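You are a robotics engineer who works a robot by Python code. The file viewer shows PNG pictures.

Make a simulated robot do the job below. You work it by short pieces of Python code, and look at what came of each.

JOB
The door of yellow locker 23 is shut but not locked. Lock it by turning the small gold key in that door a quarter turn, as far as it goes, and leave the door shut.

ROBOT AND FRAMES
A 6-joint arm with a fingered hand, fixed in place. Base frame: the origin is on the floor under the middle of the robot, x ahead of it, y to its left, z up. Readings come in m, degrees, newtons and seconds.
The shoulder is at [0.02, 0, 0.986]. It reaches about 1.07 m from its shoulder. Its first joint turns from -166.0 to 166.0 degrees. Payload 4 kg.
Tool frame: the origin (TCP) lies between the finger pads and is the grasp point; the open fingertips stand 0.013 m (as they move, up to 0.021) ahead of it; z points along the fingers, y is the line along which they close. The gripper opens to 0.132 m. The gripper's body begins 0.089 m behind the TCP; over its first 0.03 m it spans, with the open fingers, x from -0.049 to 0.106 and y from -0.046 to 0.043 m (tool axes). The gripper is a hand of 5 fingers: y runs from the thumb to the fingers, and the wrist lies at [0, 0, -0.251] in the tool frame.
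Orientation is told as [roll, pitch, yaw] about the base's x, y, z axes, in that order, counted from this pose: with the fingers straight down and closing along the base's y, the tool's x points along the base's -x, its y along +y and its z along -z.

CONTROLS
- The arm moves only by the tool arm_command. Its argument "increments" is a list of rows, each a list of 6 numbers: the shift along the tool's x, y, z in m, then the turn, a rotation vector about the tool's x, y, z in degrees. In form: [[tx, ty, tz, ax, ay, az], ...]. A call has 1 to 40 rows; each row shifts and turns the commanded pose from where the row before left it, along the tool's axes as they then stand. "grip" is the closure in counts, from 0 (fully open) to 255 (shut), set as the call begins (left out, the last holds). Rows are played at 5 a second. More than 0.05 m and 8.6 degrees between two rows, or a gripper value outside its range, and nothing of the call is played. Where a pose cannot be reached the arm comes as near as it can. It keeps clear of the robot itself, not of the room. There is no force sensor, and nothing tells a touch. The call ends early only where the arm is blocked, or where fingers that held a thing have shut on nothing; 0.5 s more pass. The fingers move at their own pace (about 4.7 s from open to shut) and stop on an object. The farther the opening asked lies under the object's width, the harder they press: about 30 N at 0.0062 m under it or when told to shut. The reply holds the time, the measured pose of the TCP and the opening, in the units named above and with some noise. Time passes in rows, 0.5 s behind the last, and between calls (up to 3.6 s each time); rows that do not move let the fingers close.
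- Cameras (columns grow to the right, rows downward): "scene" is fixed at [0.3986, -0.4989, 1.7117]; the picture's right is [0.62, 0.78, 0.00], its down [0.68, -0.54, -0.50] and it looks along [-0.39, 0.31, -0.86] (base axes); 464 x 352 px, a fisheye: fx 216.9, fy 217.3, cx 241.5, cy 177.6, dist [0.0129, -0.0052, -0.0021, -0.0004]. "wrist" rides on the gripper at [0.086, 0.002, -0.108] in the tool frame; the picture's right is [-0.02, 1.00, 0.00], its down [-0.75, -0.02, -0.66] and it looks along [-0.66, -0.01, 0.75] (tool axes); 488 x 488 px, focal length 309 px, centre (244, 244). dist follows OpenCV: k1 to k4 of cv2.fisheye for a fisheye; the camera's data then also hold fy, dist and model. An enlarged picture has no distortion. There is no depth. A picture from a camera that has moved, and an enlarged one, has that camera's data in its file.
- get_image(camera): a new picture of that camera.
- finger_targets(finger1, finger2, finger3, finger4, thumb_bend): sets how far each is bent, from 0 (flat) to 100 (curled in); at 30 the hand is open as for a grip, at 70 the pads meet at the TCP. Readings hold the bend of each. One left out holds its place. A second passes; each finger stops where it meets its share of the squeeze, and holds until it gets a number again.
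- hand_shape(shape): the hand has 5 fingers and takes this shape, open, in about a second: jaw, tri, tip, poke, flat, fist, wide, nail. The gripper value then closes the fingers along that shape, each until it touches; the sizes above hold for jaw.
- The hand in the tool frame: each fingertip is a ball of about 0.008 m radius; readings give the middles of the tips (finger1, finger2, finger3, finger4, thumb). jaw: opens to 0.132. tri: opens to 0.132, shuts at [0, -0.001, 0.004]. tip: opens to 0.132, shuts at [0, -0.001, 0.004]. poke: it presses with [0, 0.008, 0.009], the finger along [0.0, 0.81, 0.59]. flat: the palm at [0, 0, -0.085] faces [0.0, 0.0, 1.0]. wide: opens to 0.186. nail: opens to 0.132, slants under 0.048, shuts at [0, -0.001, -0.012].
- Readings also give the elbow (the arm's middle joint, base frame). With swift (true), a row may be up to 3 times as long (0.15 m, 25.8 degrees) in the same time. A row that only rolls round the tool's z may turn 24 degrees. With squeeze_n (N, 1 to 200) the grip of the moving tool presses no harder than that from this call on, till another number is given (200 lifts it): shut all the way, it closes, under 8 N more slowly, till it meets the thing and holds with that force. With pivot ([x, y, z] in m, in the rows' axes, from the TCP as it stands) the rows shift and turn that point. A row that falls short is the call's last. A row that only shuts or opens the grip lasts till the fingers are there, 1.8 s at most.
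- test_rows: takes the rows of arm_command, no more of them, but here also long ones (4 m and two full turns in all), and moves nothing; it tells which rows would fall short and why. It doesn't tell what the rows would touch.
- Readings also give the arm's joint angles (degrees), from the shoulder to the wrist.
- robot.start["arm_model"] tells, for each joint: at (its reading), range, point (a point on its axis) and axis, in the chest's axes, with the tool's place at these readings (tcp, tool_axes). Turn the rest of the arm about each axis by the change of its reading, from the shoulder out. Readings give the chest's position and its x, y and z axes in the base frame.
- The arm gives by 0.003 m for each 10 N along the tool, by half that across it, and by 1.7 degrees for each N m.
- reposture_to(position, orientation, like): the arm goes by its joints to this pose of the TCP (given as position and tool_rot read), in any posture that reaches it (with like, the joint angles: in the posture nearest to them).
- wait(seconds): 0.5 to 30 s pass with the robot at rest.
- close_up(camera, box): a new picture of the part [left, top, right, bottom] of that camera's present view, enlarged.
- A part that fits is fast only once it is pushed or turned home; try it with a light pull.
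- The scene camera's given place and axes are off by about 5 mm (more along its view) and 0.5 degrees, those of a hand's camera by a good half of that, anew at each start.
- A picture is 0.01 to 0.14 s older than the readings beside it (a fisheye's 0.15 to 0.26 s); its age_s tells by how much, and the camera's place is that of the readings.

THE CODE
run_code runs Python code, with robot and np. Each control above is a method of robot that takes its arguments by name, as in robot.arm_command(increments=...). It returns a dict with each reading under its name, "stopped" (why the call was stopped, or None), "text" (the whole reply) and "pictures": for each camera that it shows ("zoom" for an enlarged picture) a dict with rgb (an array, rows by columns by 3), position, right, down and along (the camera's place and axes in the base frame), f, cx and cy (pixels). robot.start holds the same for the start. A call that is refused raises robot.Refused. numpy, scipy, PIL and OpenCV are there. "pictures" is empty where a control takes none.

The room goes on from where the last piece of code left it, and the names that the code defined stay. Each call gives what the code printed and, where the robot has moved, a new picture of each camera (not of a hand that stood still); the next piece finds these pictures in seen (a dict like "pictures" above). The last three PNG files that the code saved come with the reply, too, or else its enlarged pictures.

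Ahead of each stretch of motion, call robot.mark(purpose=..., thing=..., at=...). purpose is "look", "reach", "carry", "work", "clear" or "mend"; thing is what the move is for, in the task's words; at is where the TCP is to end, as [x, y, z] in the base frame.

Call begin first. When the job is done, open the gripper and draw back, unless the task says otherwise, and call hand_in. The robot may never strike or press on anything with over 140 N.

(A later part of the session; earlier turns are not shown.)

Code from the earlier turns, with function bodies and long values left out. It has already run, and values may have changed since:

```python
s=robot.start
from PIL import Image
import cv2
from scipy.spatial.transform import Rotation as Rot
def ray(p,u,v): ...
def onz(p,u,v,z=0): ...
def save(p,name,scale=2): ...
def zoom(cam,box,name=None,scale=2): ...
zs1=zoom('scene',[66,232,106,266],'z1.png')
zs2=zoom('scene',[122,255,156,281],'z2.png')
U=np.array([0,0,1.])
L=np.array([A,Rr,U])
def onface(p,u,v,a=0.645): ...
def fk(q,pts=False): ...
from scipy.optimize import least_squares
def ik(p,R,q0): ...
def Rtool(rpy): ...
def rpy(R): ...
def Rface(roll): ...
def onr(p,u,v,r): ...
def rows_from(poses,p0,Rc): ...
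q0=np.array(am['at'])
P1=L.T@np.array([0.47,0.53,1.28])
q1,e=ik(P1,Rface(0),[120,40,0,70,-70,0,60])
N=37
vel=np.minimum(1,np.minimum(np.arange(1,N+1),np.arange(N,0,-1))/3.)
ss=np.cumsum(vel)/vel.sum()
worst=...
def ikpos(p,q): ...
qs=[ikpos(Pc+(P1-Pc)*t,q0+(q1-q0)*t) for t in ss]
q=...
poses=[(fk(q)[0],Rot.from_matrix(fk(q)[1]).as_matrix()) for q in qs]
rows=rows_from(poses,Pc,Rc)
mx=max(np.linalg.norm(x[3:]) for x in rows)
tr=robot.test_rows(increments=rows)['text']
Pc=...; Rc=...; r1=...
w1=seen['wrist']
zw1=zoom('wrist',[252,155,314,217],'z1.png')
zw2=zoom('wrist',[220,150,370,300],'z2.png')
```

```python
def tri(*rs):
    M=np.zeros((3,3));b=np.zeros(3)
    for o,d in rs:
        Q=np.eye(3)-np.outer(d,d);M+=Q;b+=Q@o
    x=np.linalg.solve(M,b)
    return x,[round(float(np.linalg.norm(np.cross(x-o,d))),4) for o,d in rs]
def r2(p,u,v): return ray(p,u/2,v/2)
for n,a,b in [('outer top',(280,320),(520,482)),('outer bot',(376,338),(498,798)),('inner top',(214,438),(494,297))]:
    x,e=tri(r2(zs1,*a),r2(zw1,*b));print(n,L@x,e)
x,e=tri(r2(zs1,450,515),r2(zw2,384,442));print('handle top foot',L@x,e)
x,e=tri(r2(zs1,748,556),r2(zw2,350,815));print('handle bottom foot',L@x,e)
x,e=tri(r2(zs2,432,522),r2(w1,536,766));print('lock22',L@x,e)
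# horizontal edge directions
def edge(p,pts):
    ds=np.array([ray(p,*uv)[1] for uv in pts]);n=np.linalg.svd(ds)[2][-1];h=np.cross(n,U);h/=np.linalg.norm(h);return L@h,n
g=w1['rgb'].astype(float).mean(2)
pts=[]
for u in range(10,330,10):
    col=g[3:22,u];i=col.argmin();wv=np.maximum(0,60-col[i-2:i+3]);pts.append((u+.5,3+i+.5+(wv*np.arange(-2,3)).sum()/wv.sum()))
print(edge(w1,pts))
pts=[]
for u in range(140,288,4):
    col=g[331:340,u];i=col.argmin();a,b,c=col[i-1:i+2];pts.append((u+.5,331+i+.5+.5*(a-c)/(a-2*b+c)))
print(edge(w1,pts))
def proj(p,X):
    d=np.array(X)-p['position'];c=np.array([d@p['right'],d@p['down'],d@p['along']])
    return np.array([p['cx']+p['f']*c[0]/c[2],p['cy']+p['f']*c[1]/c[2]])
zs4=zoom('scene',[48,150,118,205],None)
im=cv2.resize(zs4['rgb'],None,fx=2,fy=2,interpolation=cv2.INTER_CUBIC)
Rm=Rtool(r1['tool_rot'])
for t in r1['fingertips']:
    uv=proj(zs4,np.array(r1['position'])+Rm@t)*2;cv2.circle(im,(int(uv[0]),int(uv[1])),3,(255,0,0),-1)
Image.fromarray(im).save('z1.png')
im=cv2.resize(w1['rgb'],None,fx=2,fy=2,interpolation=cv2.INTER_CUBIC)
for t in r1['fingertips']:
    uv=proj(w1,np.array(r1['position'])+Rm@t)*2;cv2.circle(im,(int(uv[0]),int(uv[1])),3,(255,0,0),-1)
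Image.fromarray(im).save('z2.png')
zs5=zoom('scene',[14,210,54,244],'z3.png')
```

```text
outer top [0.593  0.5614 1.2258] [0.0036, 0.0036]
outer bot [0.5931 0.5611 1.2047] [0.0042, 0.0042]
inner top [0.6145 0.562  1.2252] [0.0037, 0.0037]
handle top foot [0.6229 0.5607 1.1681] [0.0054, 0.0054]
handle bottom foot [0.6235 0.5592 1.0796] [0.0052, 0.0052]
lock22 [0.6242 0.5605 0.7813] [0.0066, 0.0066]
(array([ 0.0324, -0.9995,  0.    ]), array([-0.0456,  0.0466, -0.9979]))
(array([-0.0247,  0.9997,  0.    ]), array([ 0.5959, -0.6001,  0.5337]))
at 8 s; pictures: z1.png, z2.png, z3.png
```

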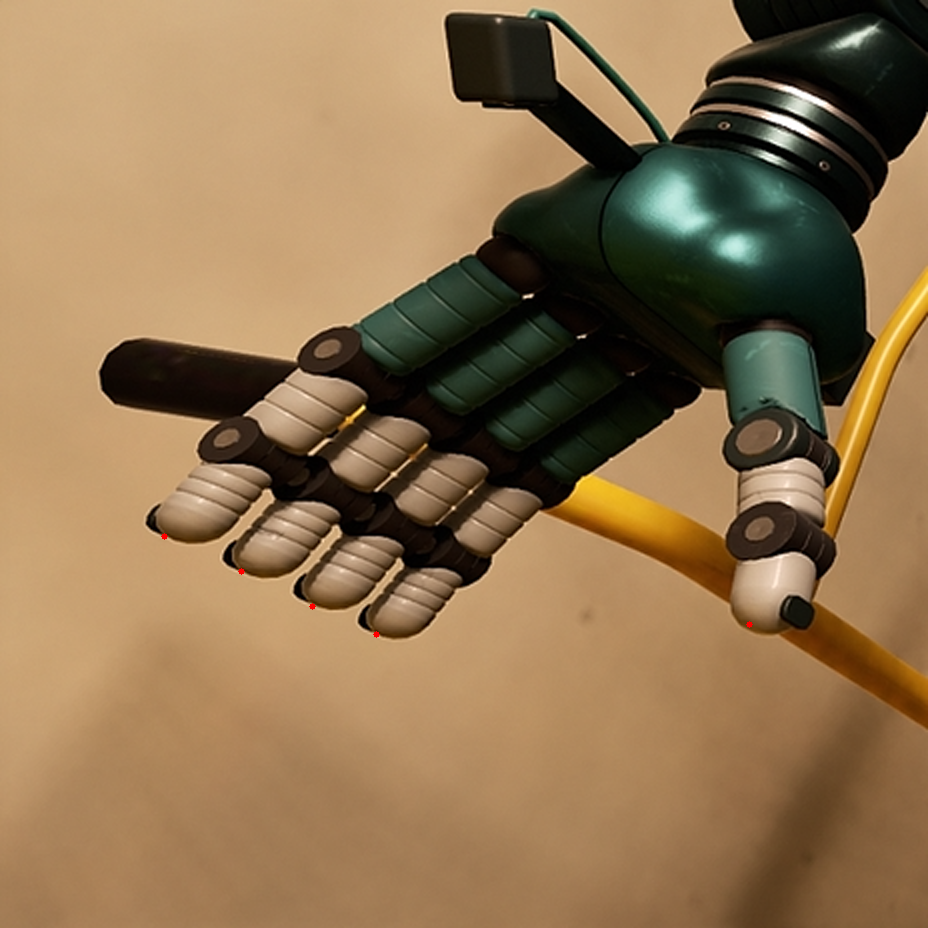

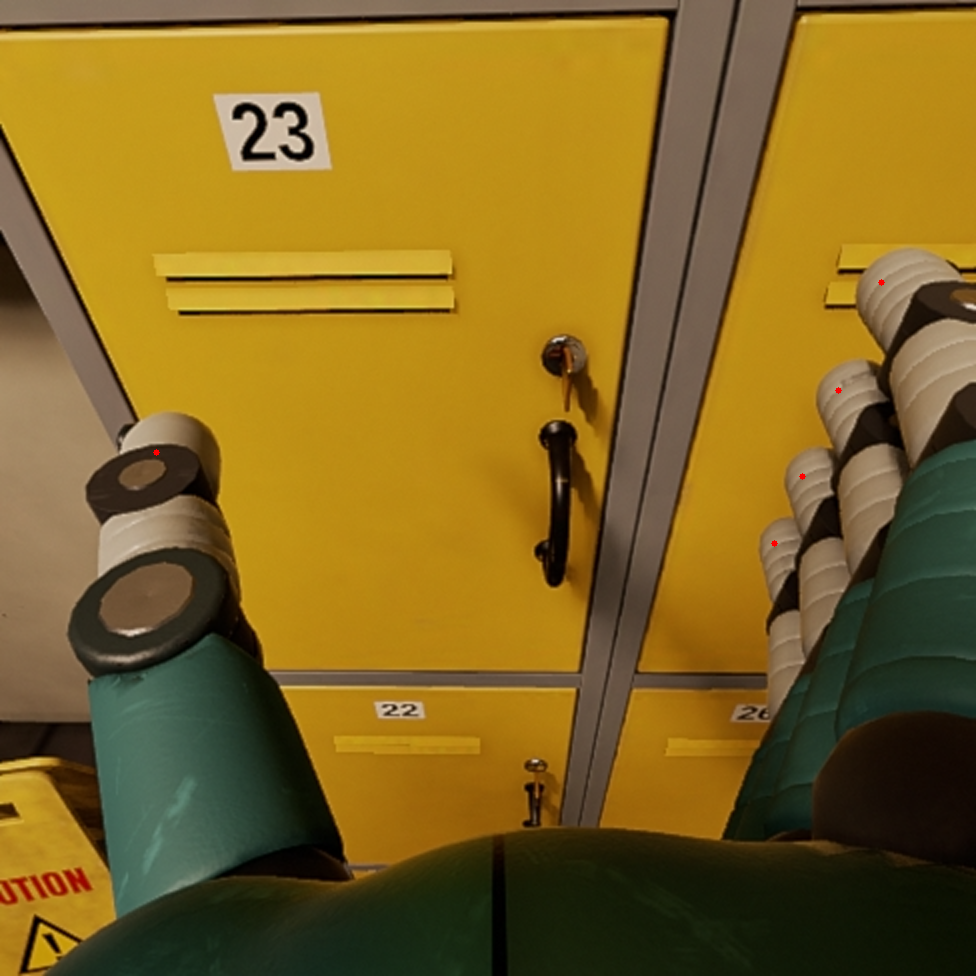

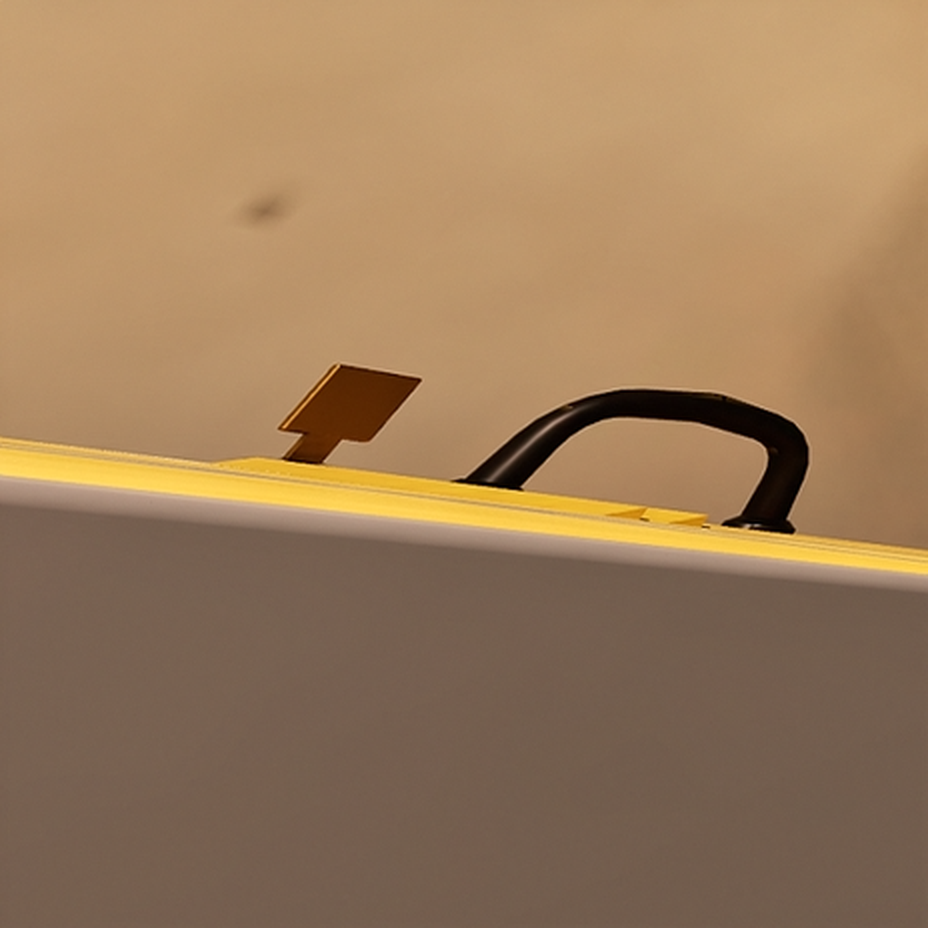

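```python
print('far key',L@onz(zs5,338/2,366/2,1.223),'near',L@onz(zs1,280/2,320/2,1.223))
kt=L.T@onface(zw1,520/2,482/2,0.600);kb=L.T@onface(zw1,498/2,798/2,0.600);print(L@kt,L@kb)
Kout=(kt+kb)/2
an=np.radians(-45.0);A=np.array([np.cos(an),np.sin(an),0]);Rr=np.array([A[1],-A[0],0]);L=np.array([A,Rr,U])
print(L@Kout)
from scipy.spatial.transform import Slerp
def go(P,R,N,ramp=2.,**kw):
    global Pc,Rc
    vel=np.minimum(1,np.minimum(np.arange(1,N+1),np.arange(N,0,-1))/ramp);ts=np.clip(np.cumsum(vel)/vel.sum(),0,1)
    sl=Slerp([0,1],Rot.from_matrix([Rc,R]))
    poses=[(Pc+(P-Pc)*t,sl(t).as_matrix()) for t in ts]
    rows=rows_from(poses,Pc,Rc)
    tr=robot.test_rows(increments=rows)['text']
    assert tr.startswith('every row'),tr
    r=robot.arm_command(increments=rows,**kw);Pc,Rc=poses[-1]
    print(r['text'],r['stopped']);print('cmd',L@Pc,'meas',L@np.array(r['position']),'rot err',Rot.from_matrix(Rc.T@Rtool(r['tool_rot'])).as_rotvec(degrees=True))
    return r
P2=Kout-0.04*A
robot.mark(purpose='reach',thing='small gold key in the door of yellow locker 23',at=[float(x) for x in Kout+0.007*A])
f=robot.finger_targets(finger1=58,finger2=60,finger3=60,finger4=100,thumb_bend=60);print(f['bend'],f['fingertips'])
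rr2=go(P2,Rface(0),9)
w2=rr2['pictures'].get('wrist')
```

```text
far key [0.587  0.8591 1.223 ] near [0.592  0.5594 1.223 ]
[0.6    0.5647 1.2246] [0.6    0.5649 1.2035]
[0.6118 0.552  1.2141]
[54.0, 57.0, 57.0, 66.0, 60.0] [[0.0353, 0.0338, 0.0064], [0.0113, 0.0287, 0.0079], [-0.0121, 0.0289, 0.0081], [-0.0353, 0.0126, 0.0053], [0.0002, -0.0411, 0.0072]]
t: 11.7
position: [0.0136, -0.7946, 1.214]
tool_rot: [87.7, 90.0, -137.2]
gripper_width: 0.051
shape: fingers
bend: [57.0, 60.0, 60.0, 99.0, 60.0]
fingertips: [[0.0352, 0.0287, 0.0046], [0.0124, 0.0241, 0.0052], [-0.0118, 0.0243, 0.0047], [-0.0349, -0.0219, -0.0431], [0.0002, -0.0266, 0.0027]]
joint angles: [113.7, 43.6, 0.0, 67.9, -70.0, -7.7, 69.7]
elbow: [-0.1174, -0.3141, 1.2878]
joints allow a turn about the tool's z of: [100.0, -240.0]
chest position: [-0.0005, 0.0002, 0.9863]
chest axes: [[1.0, 0.0, 0.0], [0.0, 1.0, 0.0], [0.0, 0.0, 1.0]] None
cmd [0.5718 0.552  1.2141] meas [0.5715 0.5523 1.214 ] rot err [ 0.1  0.  -0. ]
at 12 s; pictures: scene, wrist
```

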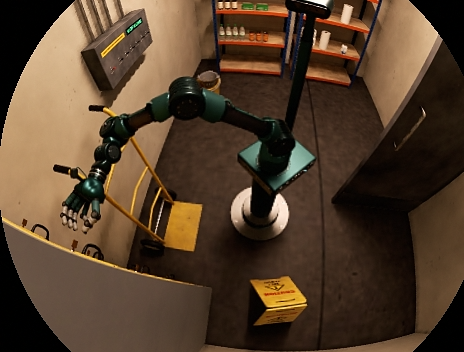

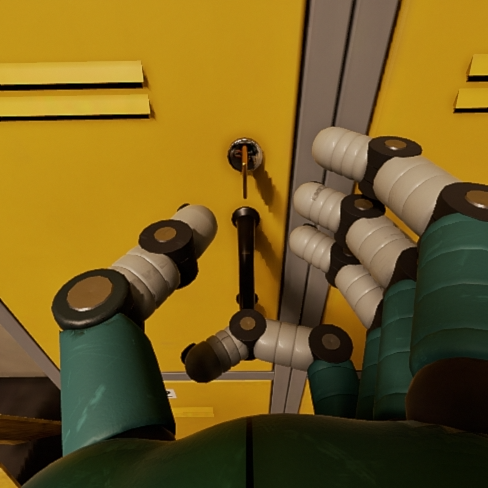

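```python
w2=seen['wrist']
zw3=zoom('wrist',[205,128,285,208],'z1.png');print({k:v for k,v in zw3.items() if k!='rgb'})
zs6=zoom('scene',[52,200,112,260],None);print({k:v for k,v in zs6.items() if k!='rgb'})
def overlay(p,r,name,extra=[]):
    im=cv2.resize(p['rgb'],None,fx=2,fy=2,interpolation=cv2.INTER_CUBIC)
    Rm=Rtool(r['tool_rot'])
    for X in [np.array(r['position'])+Rm@t for t in r['fingertips']]:
        uv=proj(p,X)*2;cv2.circle(im,(int(uv[0]),int(uv[1])),2,(255,0,0),-1);print(uv)
        d=X-p['position'];d/=np.linalg.norm(d);e1=np.cross(d,U);e1/=np.linalg.norm(e1);e2=np.cross(d,e1)
        c=np.array([proj(p,X+0.008*(np.cos(a)*e1+np.sin(a)*e2))*2 for a in np.linspace(0,6.283,40)])
        cv2.polylines(im,[c.round().astype(np.int32)],True,(255,0,0),1)
    for X in extra:
        uv=proj(p,X)*2;cv2.circle(im,(int(uv[0]),int(uv[1])),2,(0,255,255),-1)
    Image.fromarray(im).save(name)
overlay(zs6,rr2,'z2.png',[kt,kb])
zw4=zoom('wrist',[160,100,370,310],None)
overlay(zw4,rr2,'z3.png',[kt,kb])
```

```text
{'position': array([-0.0629, -0.7189,  1.2995]), 'right': array([-0.7083, -0.7056, -0.0182]), 'down': array([-0.4562,  0.4773, -0.7511]), 'along': array([ 0.5387, -0.5237, -0.6599]), 'f': 1883.3, 'cx': 237.9, 'cy': 707.6, 'age_s': 0.019}
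{'position': array([ 0.3986, -0.4989,  1.7117]), 'right': array([0.6224, 0.7827, 0.    ]), 'down': array([ 0.6769, -0.5382, -0.5021]), 'along': array([-0.393 ,  0.3125, -0.8648]), 'f': 778.9, 'cx': 993.2, 'cy': -29.4, 'age_s': 0.234}
[286.0727 389.7968]
[369.0225 412.2829]
[437.3185 428.8263]
[703.5665 319.3696]
[561.1003 432.0325]
[743.1273 219.4582]
[656.6096 453.6692]
[634.8441 655.258 ]
[ 162.8894 1208.9599]
[124.6558 583.6108]
at 12 s; pictures: z1.png, z2.png, z3.png
```

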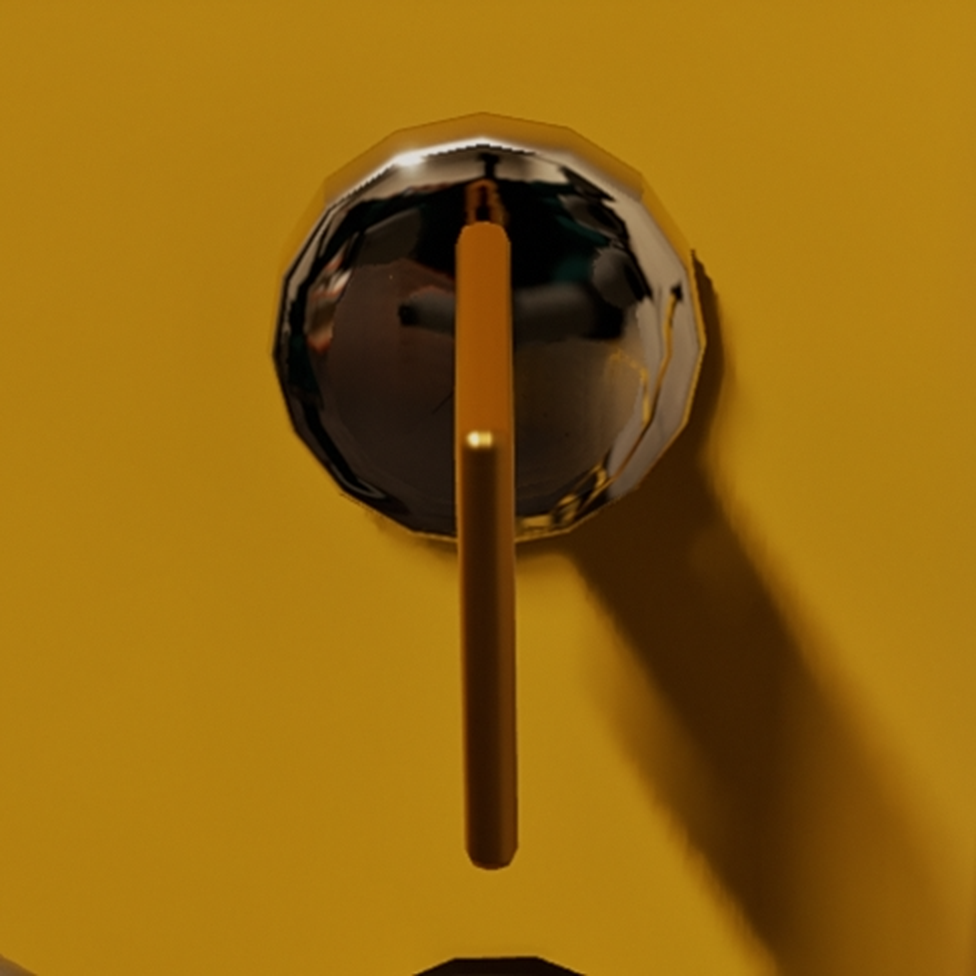

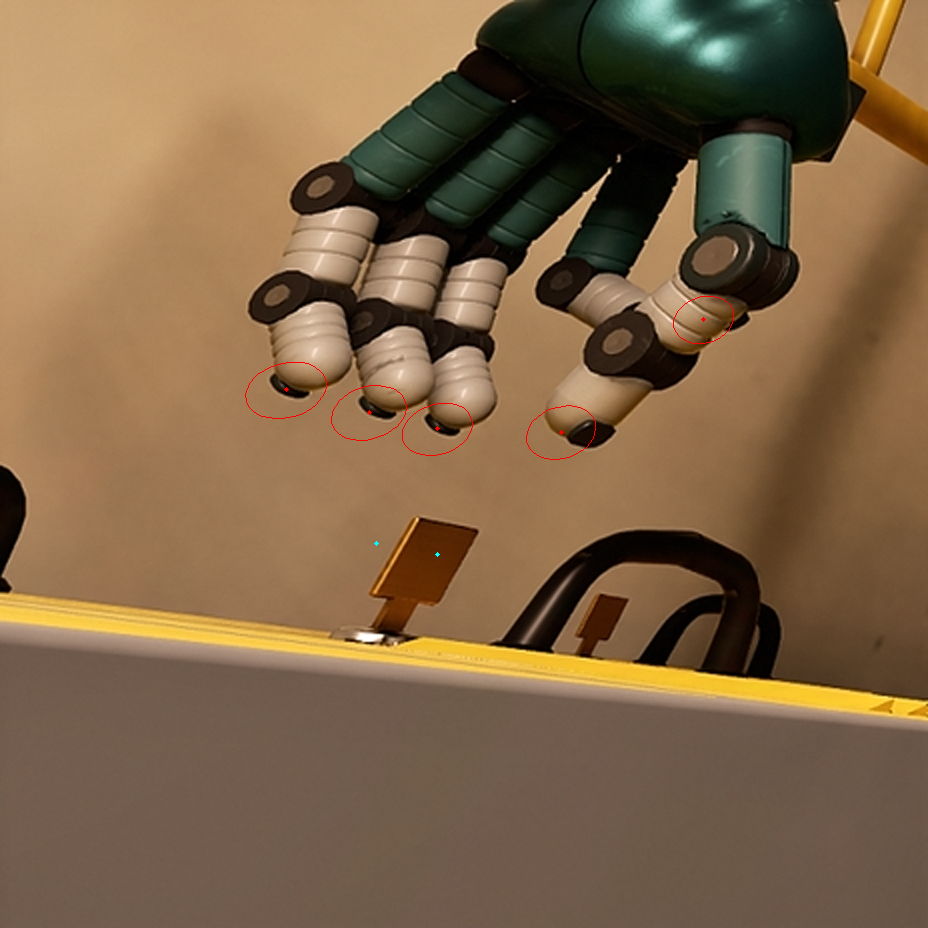

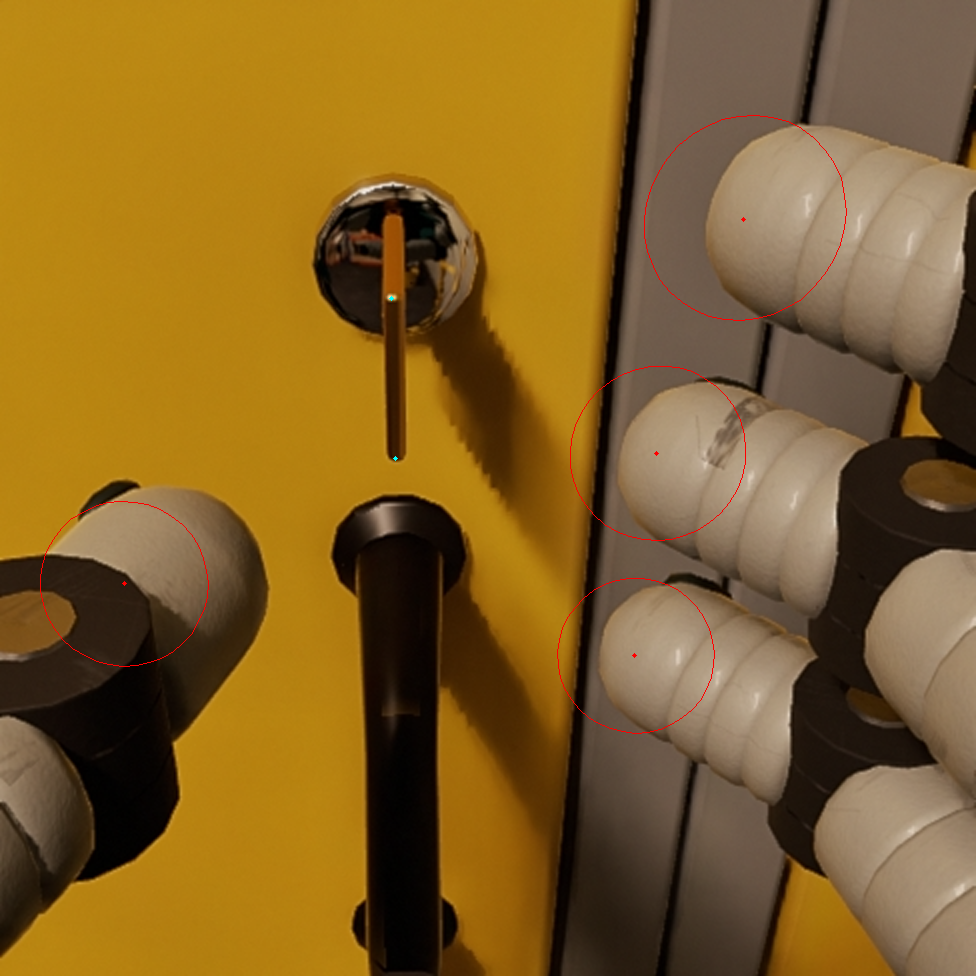

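```python
from scipy.ndimage import map_coordinates,gaussian_filter
def sil(p,c,rad,a0,a1,win=10,n=18):
    im=gaussian_filter(p['rgb'].astype(float),(0.6,0.6,0));out=[]
    for a in np.radians(np.linspace(a0,a1,n)):
        t=np.arange(rad-win,rad+win,0.25)
        u=(c[0]+t*np.cos(a))/2;v=(c[1]+t*np.sin(a))/2
        pr=np.array([map_coordinates(im[...,k],[v-.5,u-.5],order=3) for k in range(3)])
        i=np.linalg.norm(np.gradient(pr,axis=1),axis=0).argmax();out.append((u[i],v[i]))
    return np.array(out)
Sw={0:sil(zw4,(806,226),101,125,255),1:sil(zw4,(704,467),86,120,250),2:sil(zw4,(674,659),76,120,250),4:sil(zw4,(167,587),100,-90,30)}
Ss={0:sil(zs6,(316,358),34,-10,95,6,10),1:sil(zs6,(399,379),33,-10,95,6,10),2:sil(zs6,(465,396),31,-10,95,6,10),4:sil(zs6,(582,402),36,115,200,6,10)}
for p,S,nm in((zw4,Sw,'z1.png'),(zs6,Ss,'z2.png')):
    k=2 if p is zw4 else 4
    im=cv2.resize(p['rgb'],None,fx=k,fy=k,interpolation=cv2.INTER_CUBIC)
    for P in S.values():
        for u,v in P: cv2.circle(im,(int(u*k),int(v*k)),2,(255,0,0),-1)
    Image.fromarray(im if k==2 else im[550:1350,450:1350]).save(nm)
def adj(p,x):
    q=dict(p);B=np.array([p['right'],p['down'],p['along']]).T
    B2=B@Rot.from_rotvec(x[3:6],degrees=True).as_matrix()
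    q['position']=p['position']+B@x[:3]*1e-3;q['right'],q['down'],q['along']=B2.T;return q
Rm=Rtool(rr2['tool_rot']);tips=np.array(rr2['fingertips']);tips[:,0]=[.035,.0118,-.0118,-.035,0]
TW=[Pc+Rc@t for t in tips]
def res(x):
    xw,xs=x[:6],x[6:12];K=L.T@x[12:15]*1e-3;h=x[15]*1e-3;rf,rt=x[16:18]*1e-3
    out=list(xw[:3]/3)+list(xw[3:]/.3)+list(xs[:3]/[5,5,10])+list(xs[3:]/.5)+[(x[16]-8)/.5,(x[17]-9.5)/1]
    for p,S,xx,sg in((zw4,Sw,xw,.0009),(zs6,Ss,xs,.0012)):
        q=adj(p,xx)
        for i,P in S.items():
            for u,v in P:
                o,d=ray(q,u,v);out.append((np.linalg.norm(np.cross(TW[i]-o,d))-(rt if i==4 else rf))/sg)
    for p,xx,t,b in((zw1,xw,(520,482),(498,798)),(zw3,xw,(485,438),(491,862)),(zs1,xs,(282,321),(376,338)),(zs6,xs,(418,518),(477,529))):
        q=adj(p,xx)
        for X,uv in((K+h*U,t),(K-h*U,b)):
            o,d=r2(q,*uv);out+=list(np.cross(X-o,d)/.0004)
    return np.array(out)
x0=np.r_[np.zeros(12),L@Kout*1e3,10.5,8,9.5]
sol=least_squares(res,x0,loss='soft_l1');X=sol.x
print(X,sol.cost);print(np.sqrt(np.diag(np.linalg.inv(sol.jac.T@sol.jac))))
```

```text
[  -4.6885   -0.7375    0.815    -0.0473    0.1144   -0.327    -1.5346
    2.5831   -2.4788   -0.395    -0.2301   -0.1168  612.5476  547.5268
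 1214.3788   10.5853    7.7601    9.7417] 9.497946534899064
[0.5346 0.5037 1.2299 0.1684 0.1691 0.3006 4.4983 4.2657 6.001  0.4088
 0.3775 0.3698 0.489  0.5435 0.4443 0.2002 0.2989 0.3743]
at 12 s; pictures: z1.png, z2.png
```

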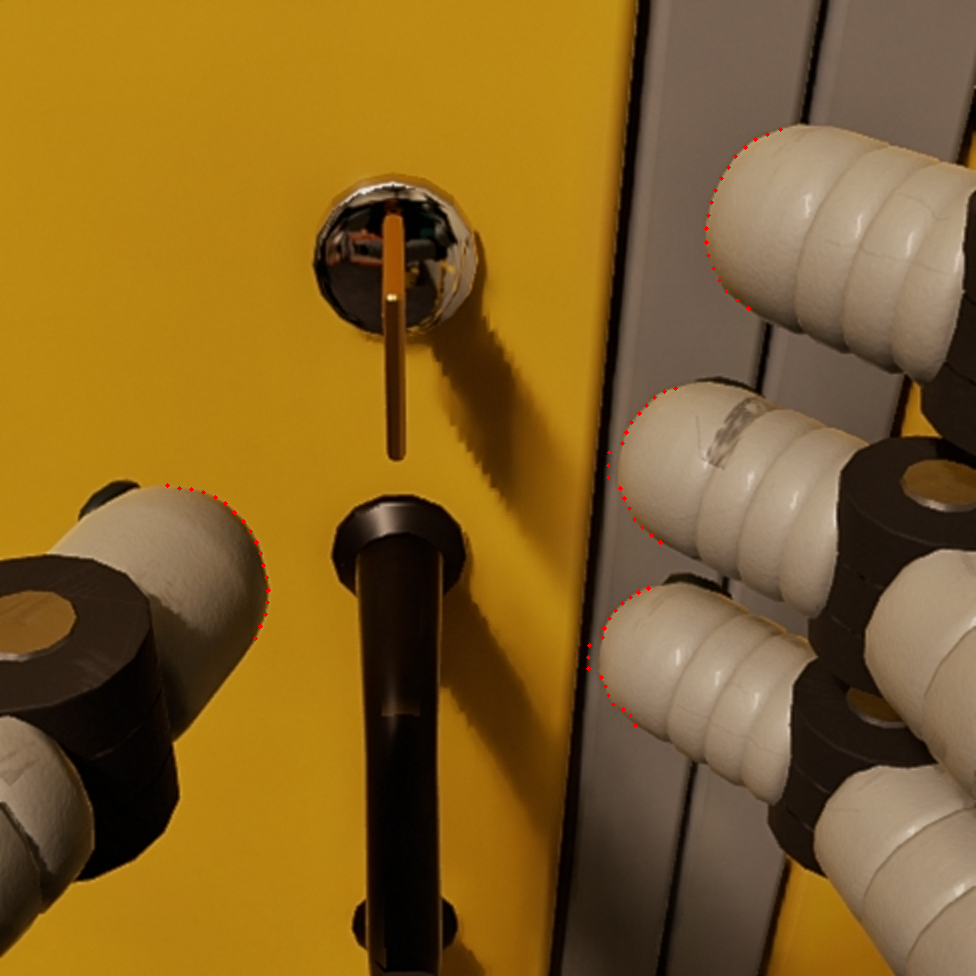

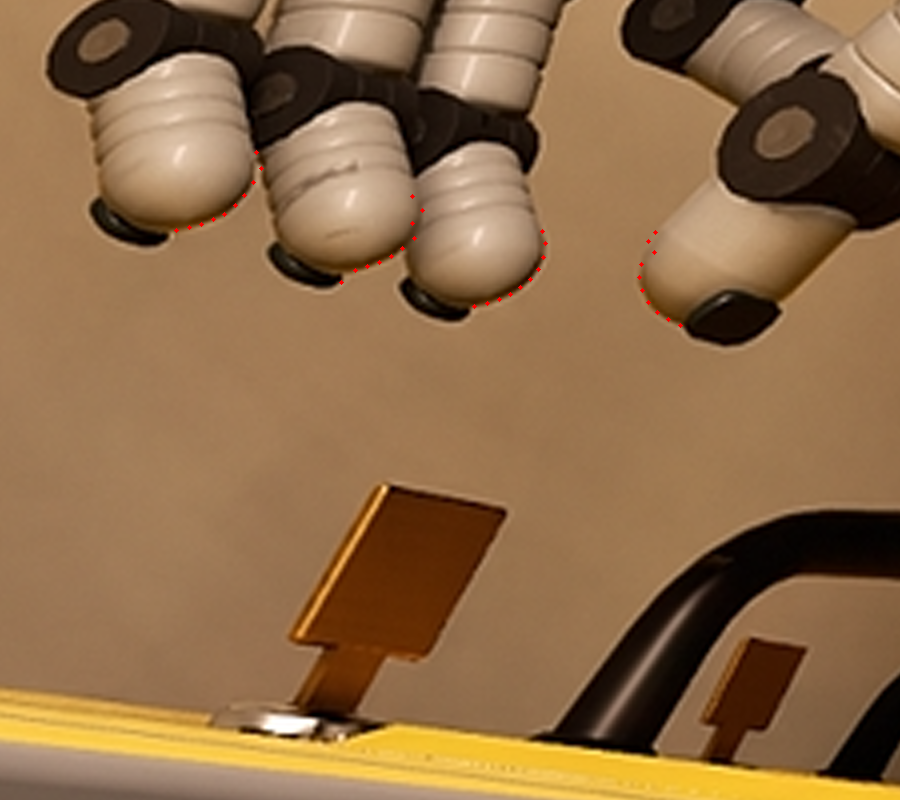

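```python
Kout=L.T@X[12:15]*1e-3
PG=Kout+0.006*A
robot.mark(purpose='reach',thing='small gold key in the door of yellow locker 23',at=[float(x) for x in PG])
rr3=go(PG,Rface(0),6)
f=robot.finger_targets(finger2=72,finger3=72,thumb_bend=72);print(f['text'])
zw5=zoom('wrist',[170,150,340,320],'z1.png')
zs7=zoom('scene',[58,218,98,258],'z2.png')
```

```text
t: 13.3
position: [0.0501, -0.8241, 1.2128]
tool_rot: [76.8, 89.9, -148.5]
gripper_width: 0.051
shape: fingers
bend: [57.0, 60.0, 60.0, 100.0, 60.0]
fingertips: [[0.0352, 0.0287, 0.0046], [0.0124, 0.0241, 0.0052], [-0.0118, 0.0243, 0.0047], [-0.0347, -0.0224, -0.0444], [0.0002, -0.0266, 0.0027]]
joint angles: [109.4, 45.8, 0.0, 62.8, -65.5, -7.9, 72.9]
elbow: [-0.0995, -0.3369, 1.2733]
joints allow a turn about the tool's z of: [100.0, -240.0]
chest position: [-0.0005, 0.0002, 0.9863]
chest axes: [[1.0, 0.0, 0.0], [0.0, 1.0, 0.0], [0.0, 0.0, 1.0]] None
cmd [0.6185 0.5475 1.2144] meas [0.6182 0.5473 1.2128] rot err [-0.3    -0.0231 -0.0973]
t: 14.6
position: [0.0502, -0.8257, 1.2133]
tool_rot: [75.7, 89.9, -149.4]
gripper_width: 0.0367
shape: fingers
bend: [57.0, 71.0, 71.0, 100.0, 71.0]
fingertips: [[0.0352, 0.0287, 0.0046], [0.0126, 0.0065, 0.0036], [-0.0129, 0.0054, 0.0044], [-0.0347, -0.0224, -0.0444], [0.0003, -0.0089, 0.0021]]
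joint angles: [109.5, 45.8, 0.0, 62.9, -65.5, -8.0, 73.0]
elbow: [-0.0995, -0.3369, 1.2733]
chest position: [-0.0005, 0.0002, 0.9863]
chest axes: [[1.0, 0.0, 0.0], [0.0, 1.0, 0.0], [0.0, 0.0, 1.0]]
at 15 s; pictures: scene, wrist, z1.png, z2.png
```

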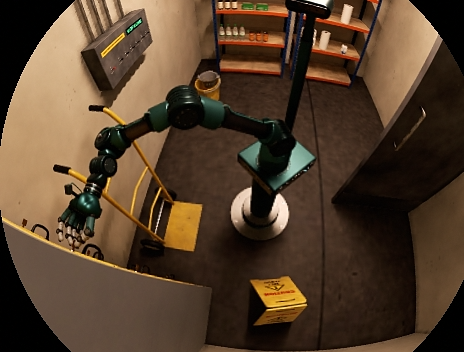

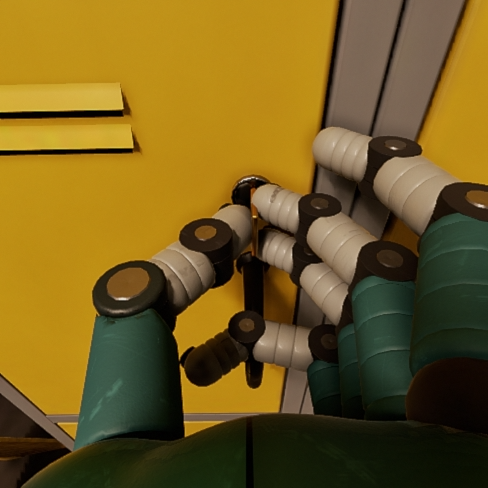

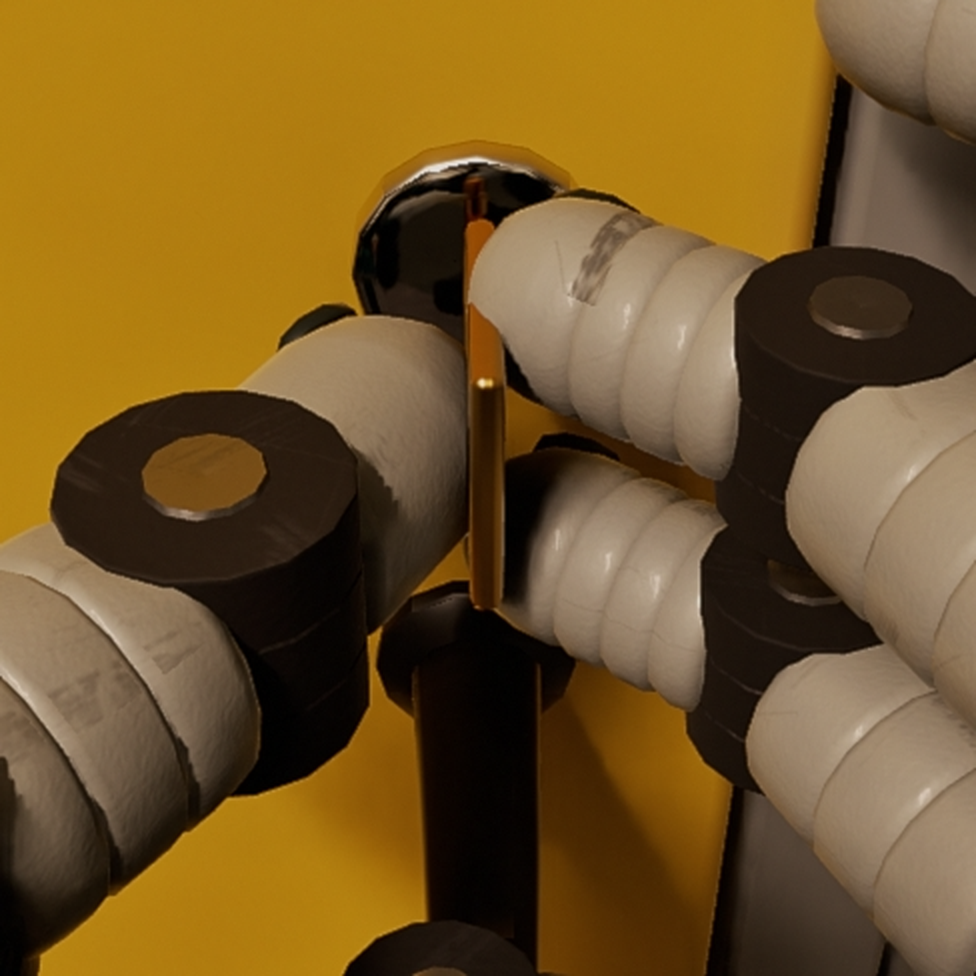

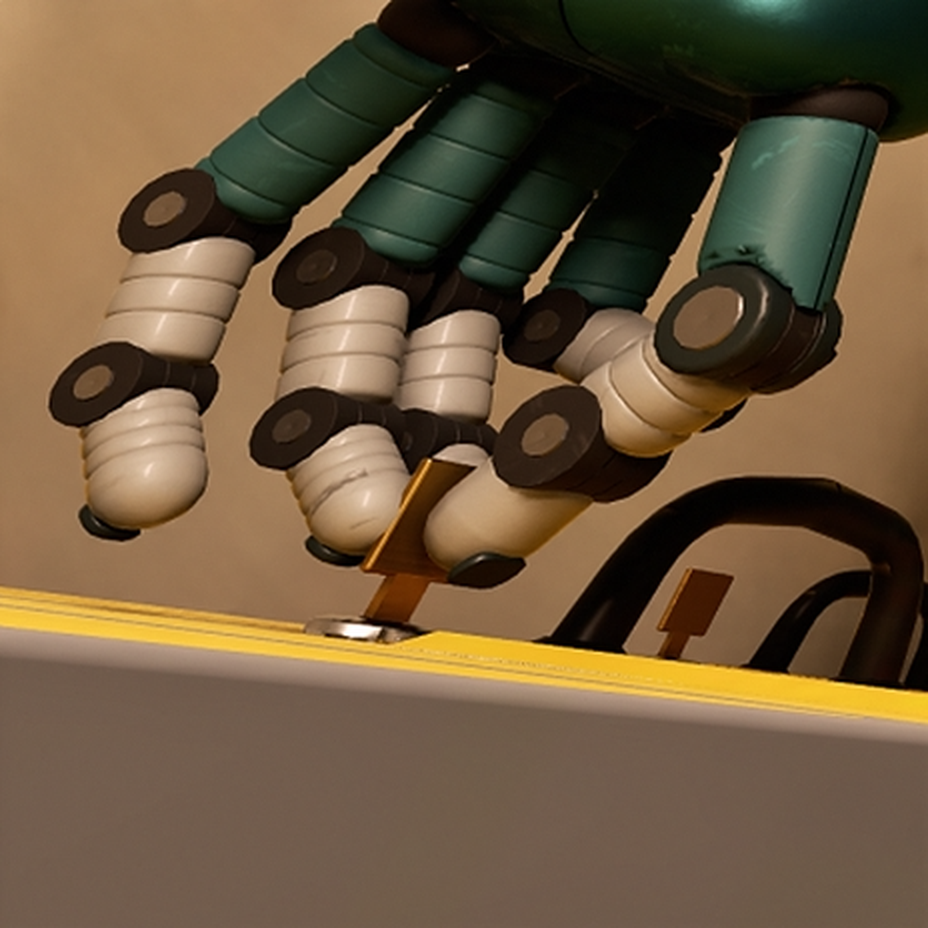

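```python
robot.mark(purpose='work',thing='small gold key in the door of yellow locker 23',at=[float(x) for x in PG])
rr4=go(PG,Rface(16),4)
zw6=zoom('wrist',[170,150,340,320],'z1.png')
zs8=zoom('scene',[58,218,98,258],'z2.png')
```

```text
t: 16.0
position: [0.0506, -0.8233, 1.2132]
tool_rot: [-89.4, 74.0, 45.6]
gripper_width: 0.0369
shape: fingers
bend: [57.0, 72.0, 71.0, 100.0, 69.0]
fingertips: [[0.0352, 0.0287, 0.0046], [0.0122, 0.0049, 0.0019], [-0.0121, 0.0067, 0.0046], [-0.0347, -0.0224, -0.0444], [0.0003, -0.0089, 0.0021]]
joint angles: [109.5, 45.7, 0.0, 63.0, -65.6, -7.8, 89.0]
elbow: [-0.0961, -0.3352, 1.2731]
joints allow a turn about the tool's z of: [80.0, -260.0]
chest position: [-0.0005, 0.0001, 0.9863]
chest axes: [[1.0, 0.0, 0.0], [0.0, 1.0, 0.0001], [0.0, -0.0001, 1.0]] None
cmd [0.6185 0.5475 1.2144] meas [0.6179 0.5464 1.2132] rot err [-0.0232 -0.1654 -0.0009]
at 16 s; pictures: scene, wrist, z1.png, z2.png
```

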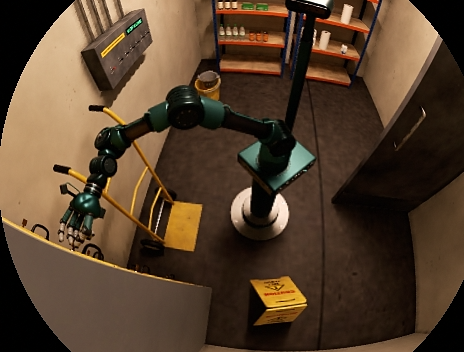

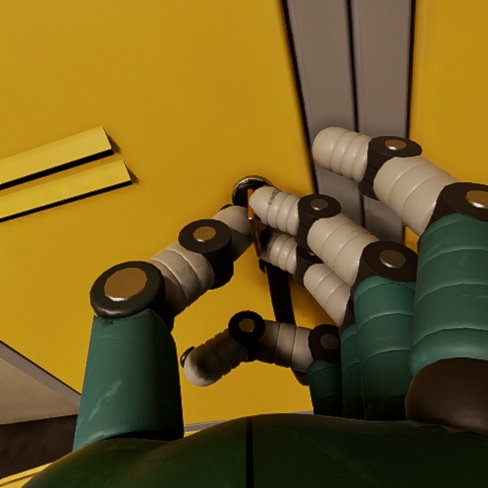

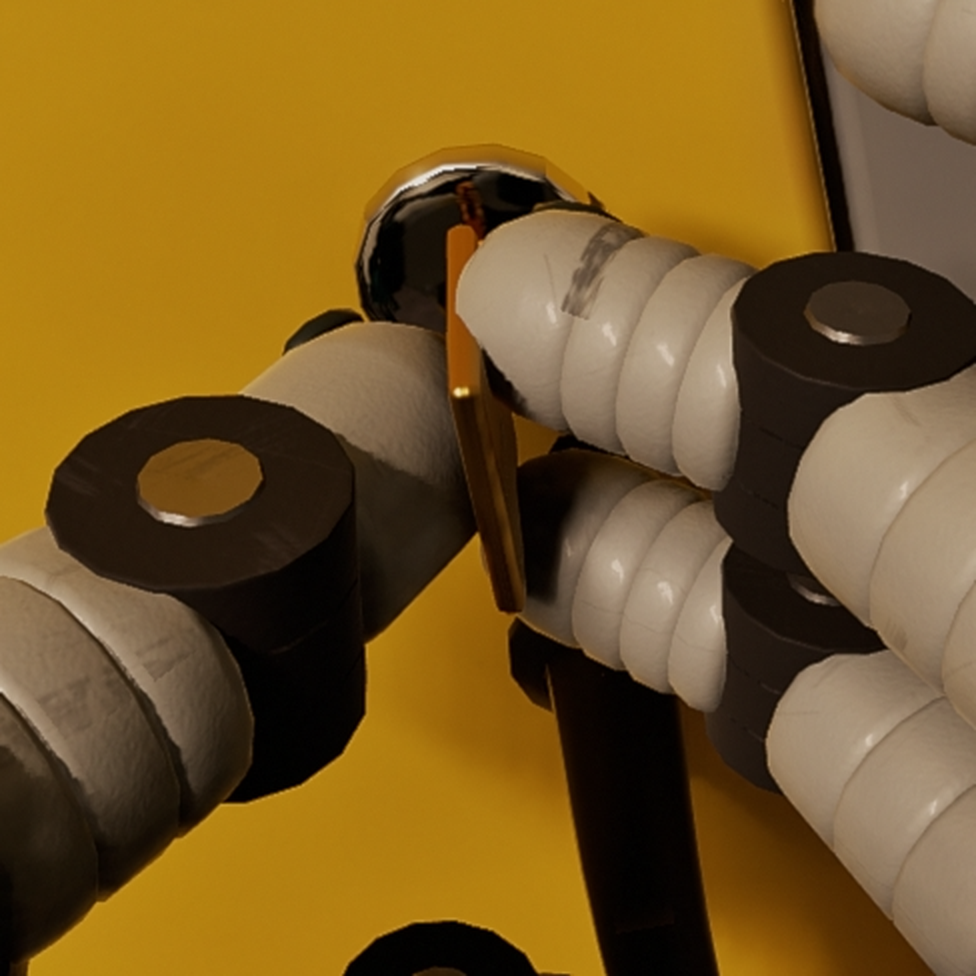

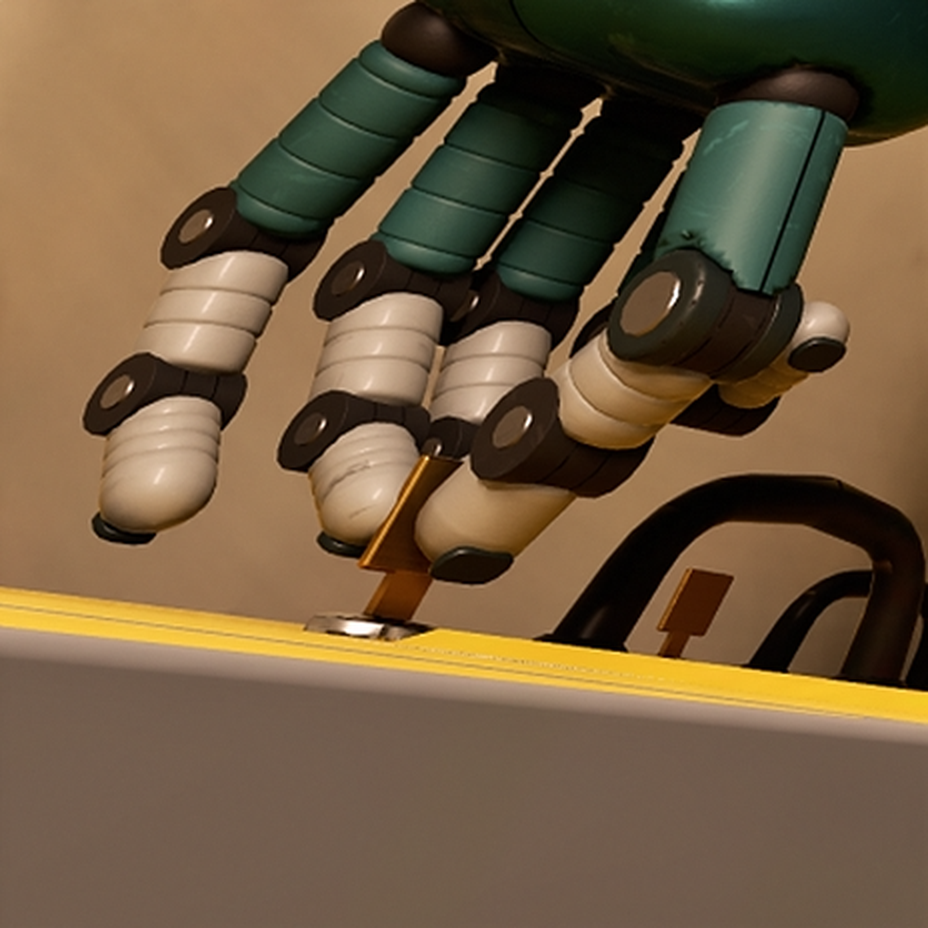

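```python
def keyang(p,t,b,a=0.6125):
    q=adj(p,X[:6]);T=onface(q,t[0]/2,t[1]/2,a);B=onface(q,b[0]/2,b[1]/2,a);d=T-B
    return round(float(np.degrees(np.arctan2(d[1],d[2]))),1),(T+B)/2,round(float(np.linalg.norm(d)),4)
print(keyang(zw3,(485,438),(491,862)))
print(keyang(zw5,(487,382),(487,605)))
print(keyang(zw6,(464,392),(509,608)))
za=zoom('scene',[66,232,106,266],'z1.png');save(zs1,'z2.png')
def shift(a,b,box):
    x0,y0,x1,y1=box
    A_=a['rgb'][y0:y1,x0:x1].mean(2).astype(np.float32);B_=b['rgb'][y0:y1,x0:x1].mean(2).astype(np.float32)
    W=np.eye(2,3,dtype=np.float32);cc,W=cv2.findTransformECC(A_,B_,W,cv2.MOTION_TRANSLATION);return W[:,2],cc
print('handle',shift(zs1,za,(270,160,400,208)),'other key',shift(zs1,za,(270,213,305,255)))
```

```text
(-0.1, array([0.6125, 0.5475, 1.2144]), 0.0212)
(-0.5, array([0.6125, 0.5469, 1.2157]), 0.0212)
(6.6, array([0.6125, 0.547 , 1.2149]), 0.021)
handle (array([ 0.5426, -1.3394], dtype=float32), 0.9846743195189122) other key (array([-0.2227,  0.0613], dtype=float32), 0.9904687723690423)
at 16 s; pictures: z1.png, z2.png
```

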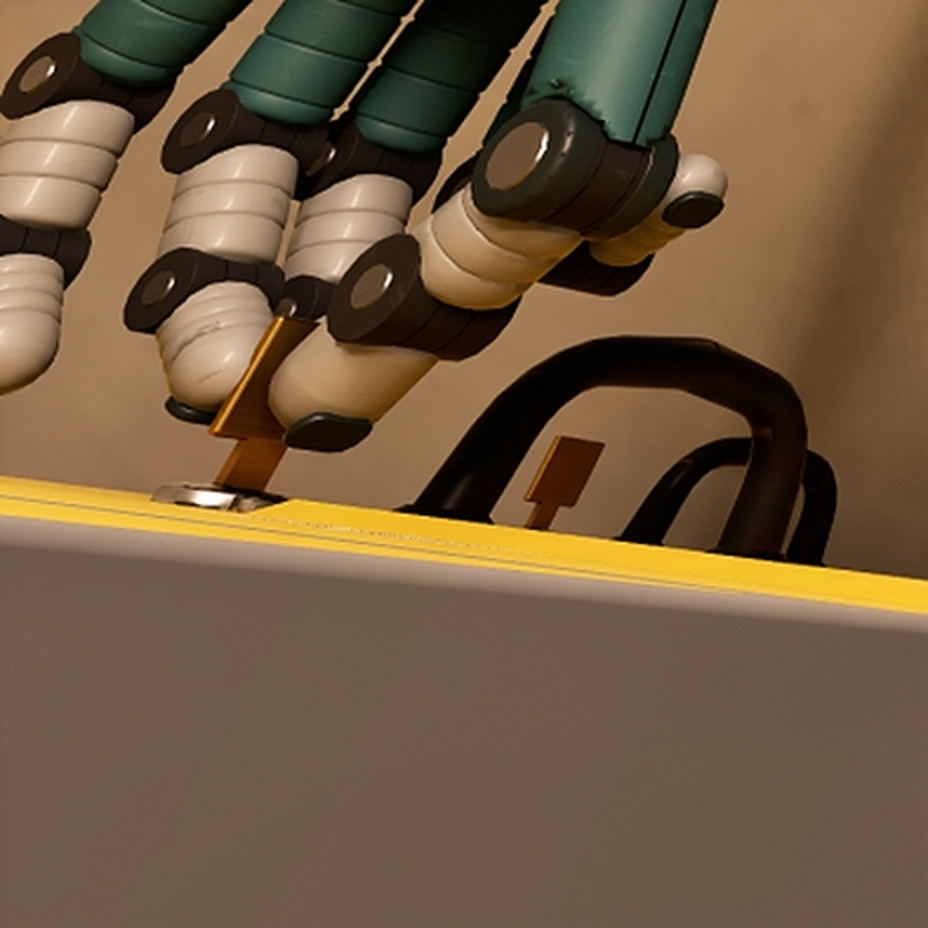

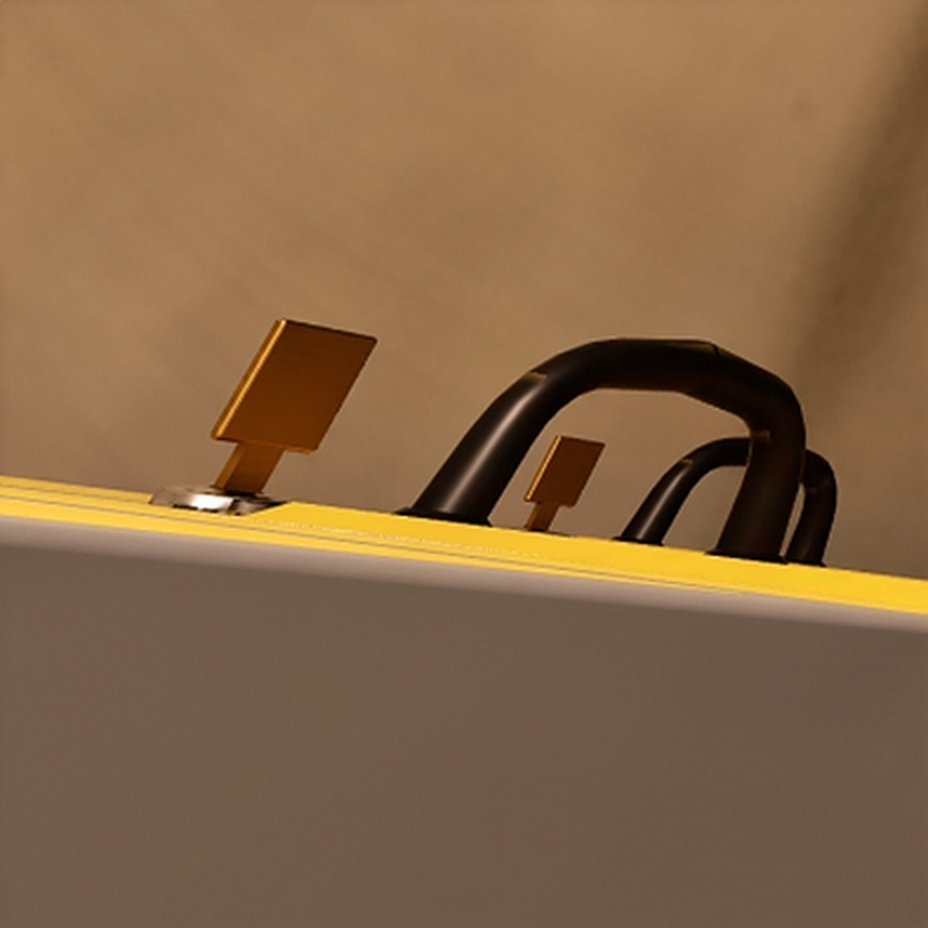

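```python
PG2=PG+0.0012*A
rr5=go(PG2,Rface(30),3,ramp=1.)
zw7=zoom('wrist',[170,150,340,320],'z1.png')
za=zoom('scene',[66,232,106,266],'z2.png')
print('handle',shift(zs1,za,(270,160,400,208)))
```

```text
t: 16.9
position: [0.0514, -0.8259, 1.2132]
tool_rot: [-89.5, 59.8, 45.4]
gripper_width: 0.0366
shape: fingers
bend: [57.0, 72.0, 71.0, 100.0, 69.0]
fingertips: [[0.0352, 0.0287, 0.0046], [0.0122, 0.0049, 0.0019], [-0.0121, 0.0067, 0.0046], [-0.0347, -0.0224, -0.0444], [0.0003, -0.0089, 0.0021]]
joint angles: [109.4, 45.8, 0.0, 62.8, -65.5, -7.7, 103.3]
elbow: [-0.0962, -0.3358, 1.2751]
joints allow a turn about the tool's z of: [60.0, -270.0]
chest position: [-0.0005, 0.0001, 0.9863]
chest axes: [[1.0, 0.0, 0.0], [0.0, 1.0, 0.0001], [0.0, -0.0001, 1.0]] None
cmd [0.6197 0.5475 1.2144] meas [0.6203 0.5477 1.2132] rot err [-0.1539 -0.2015  0.1991]
handle (array([ 0.4275, -1.0711], dtype=float32), 0.988120419894057)
at 17 s; pictures: scene, wrist, z1.png, z2.png
```

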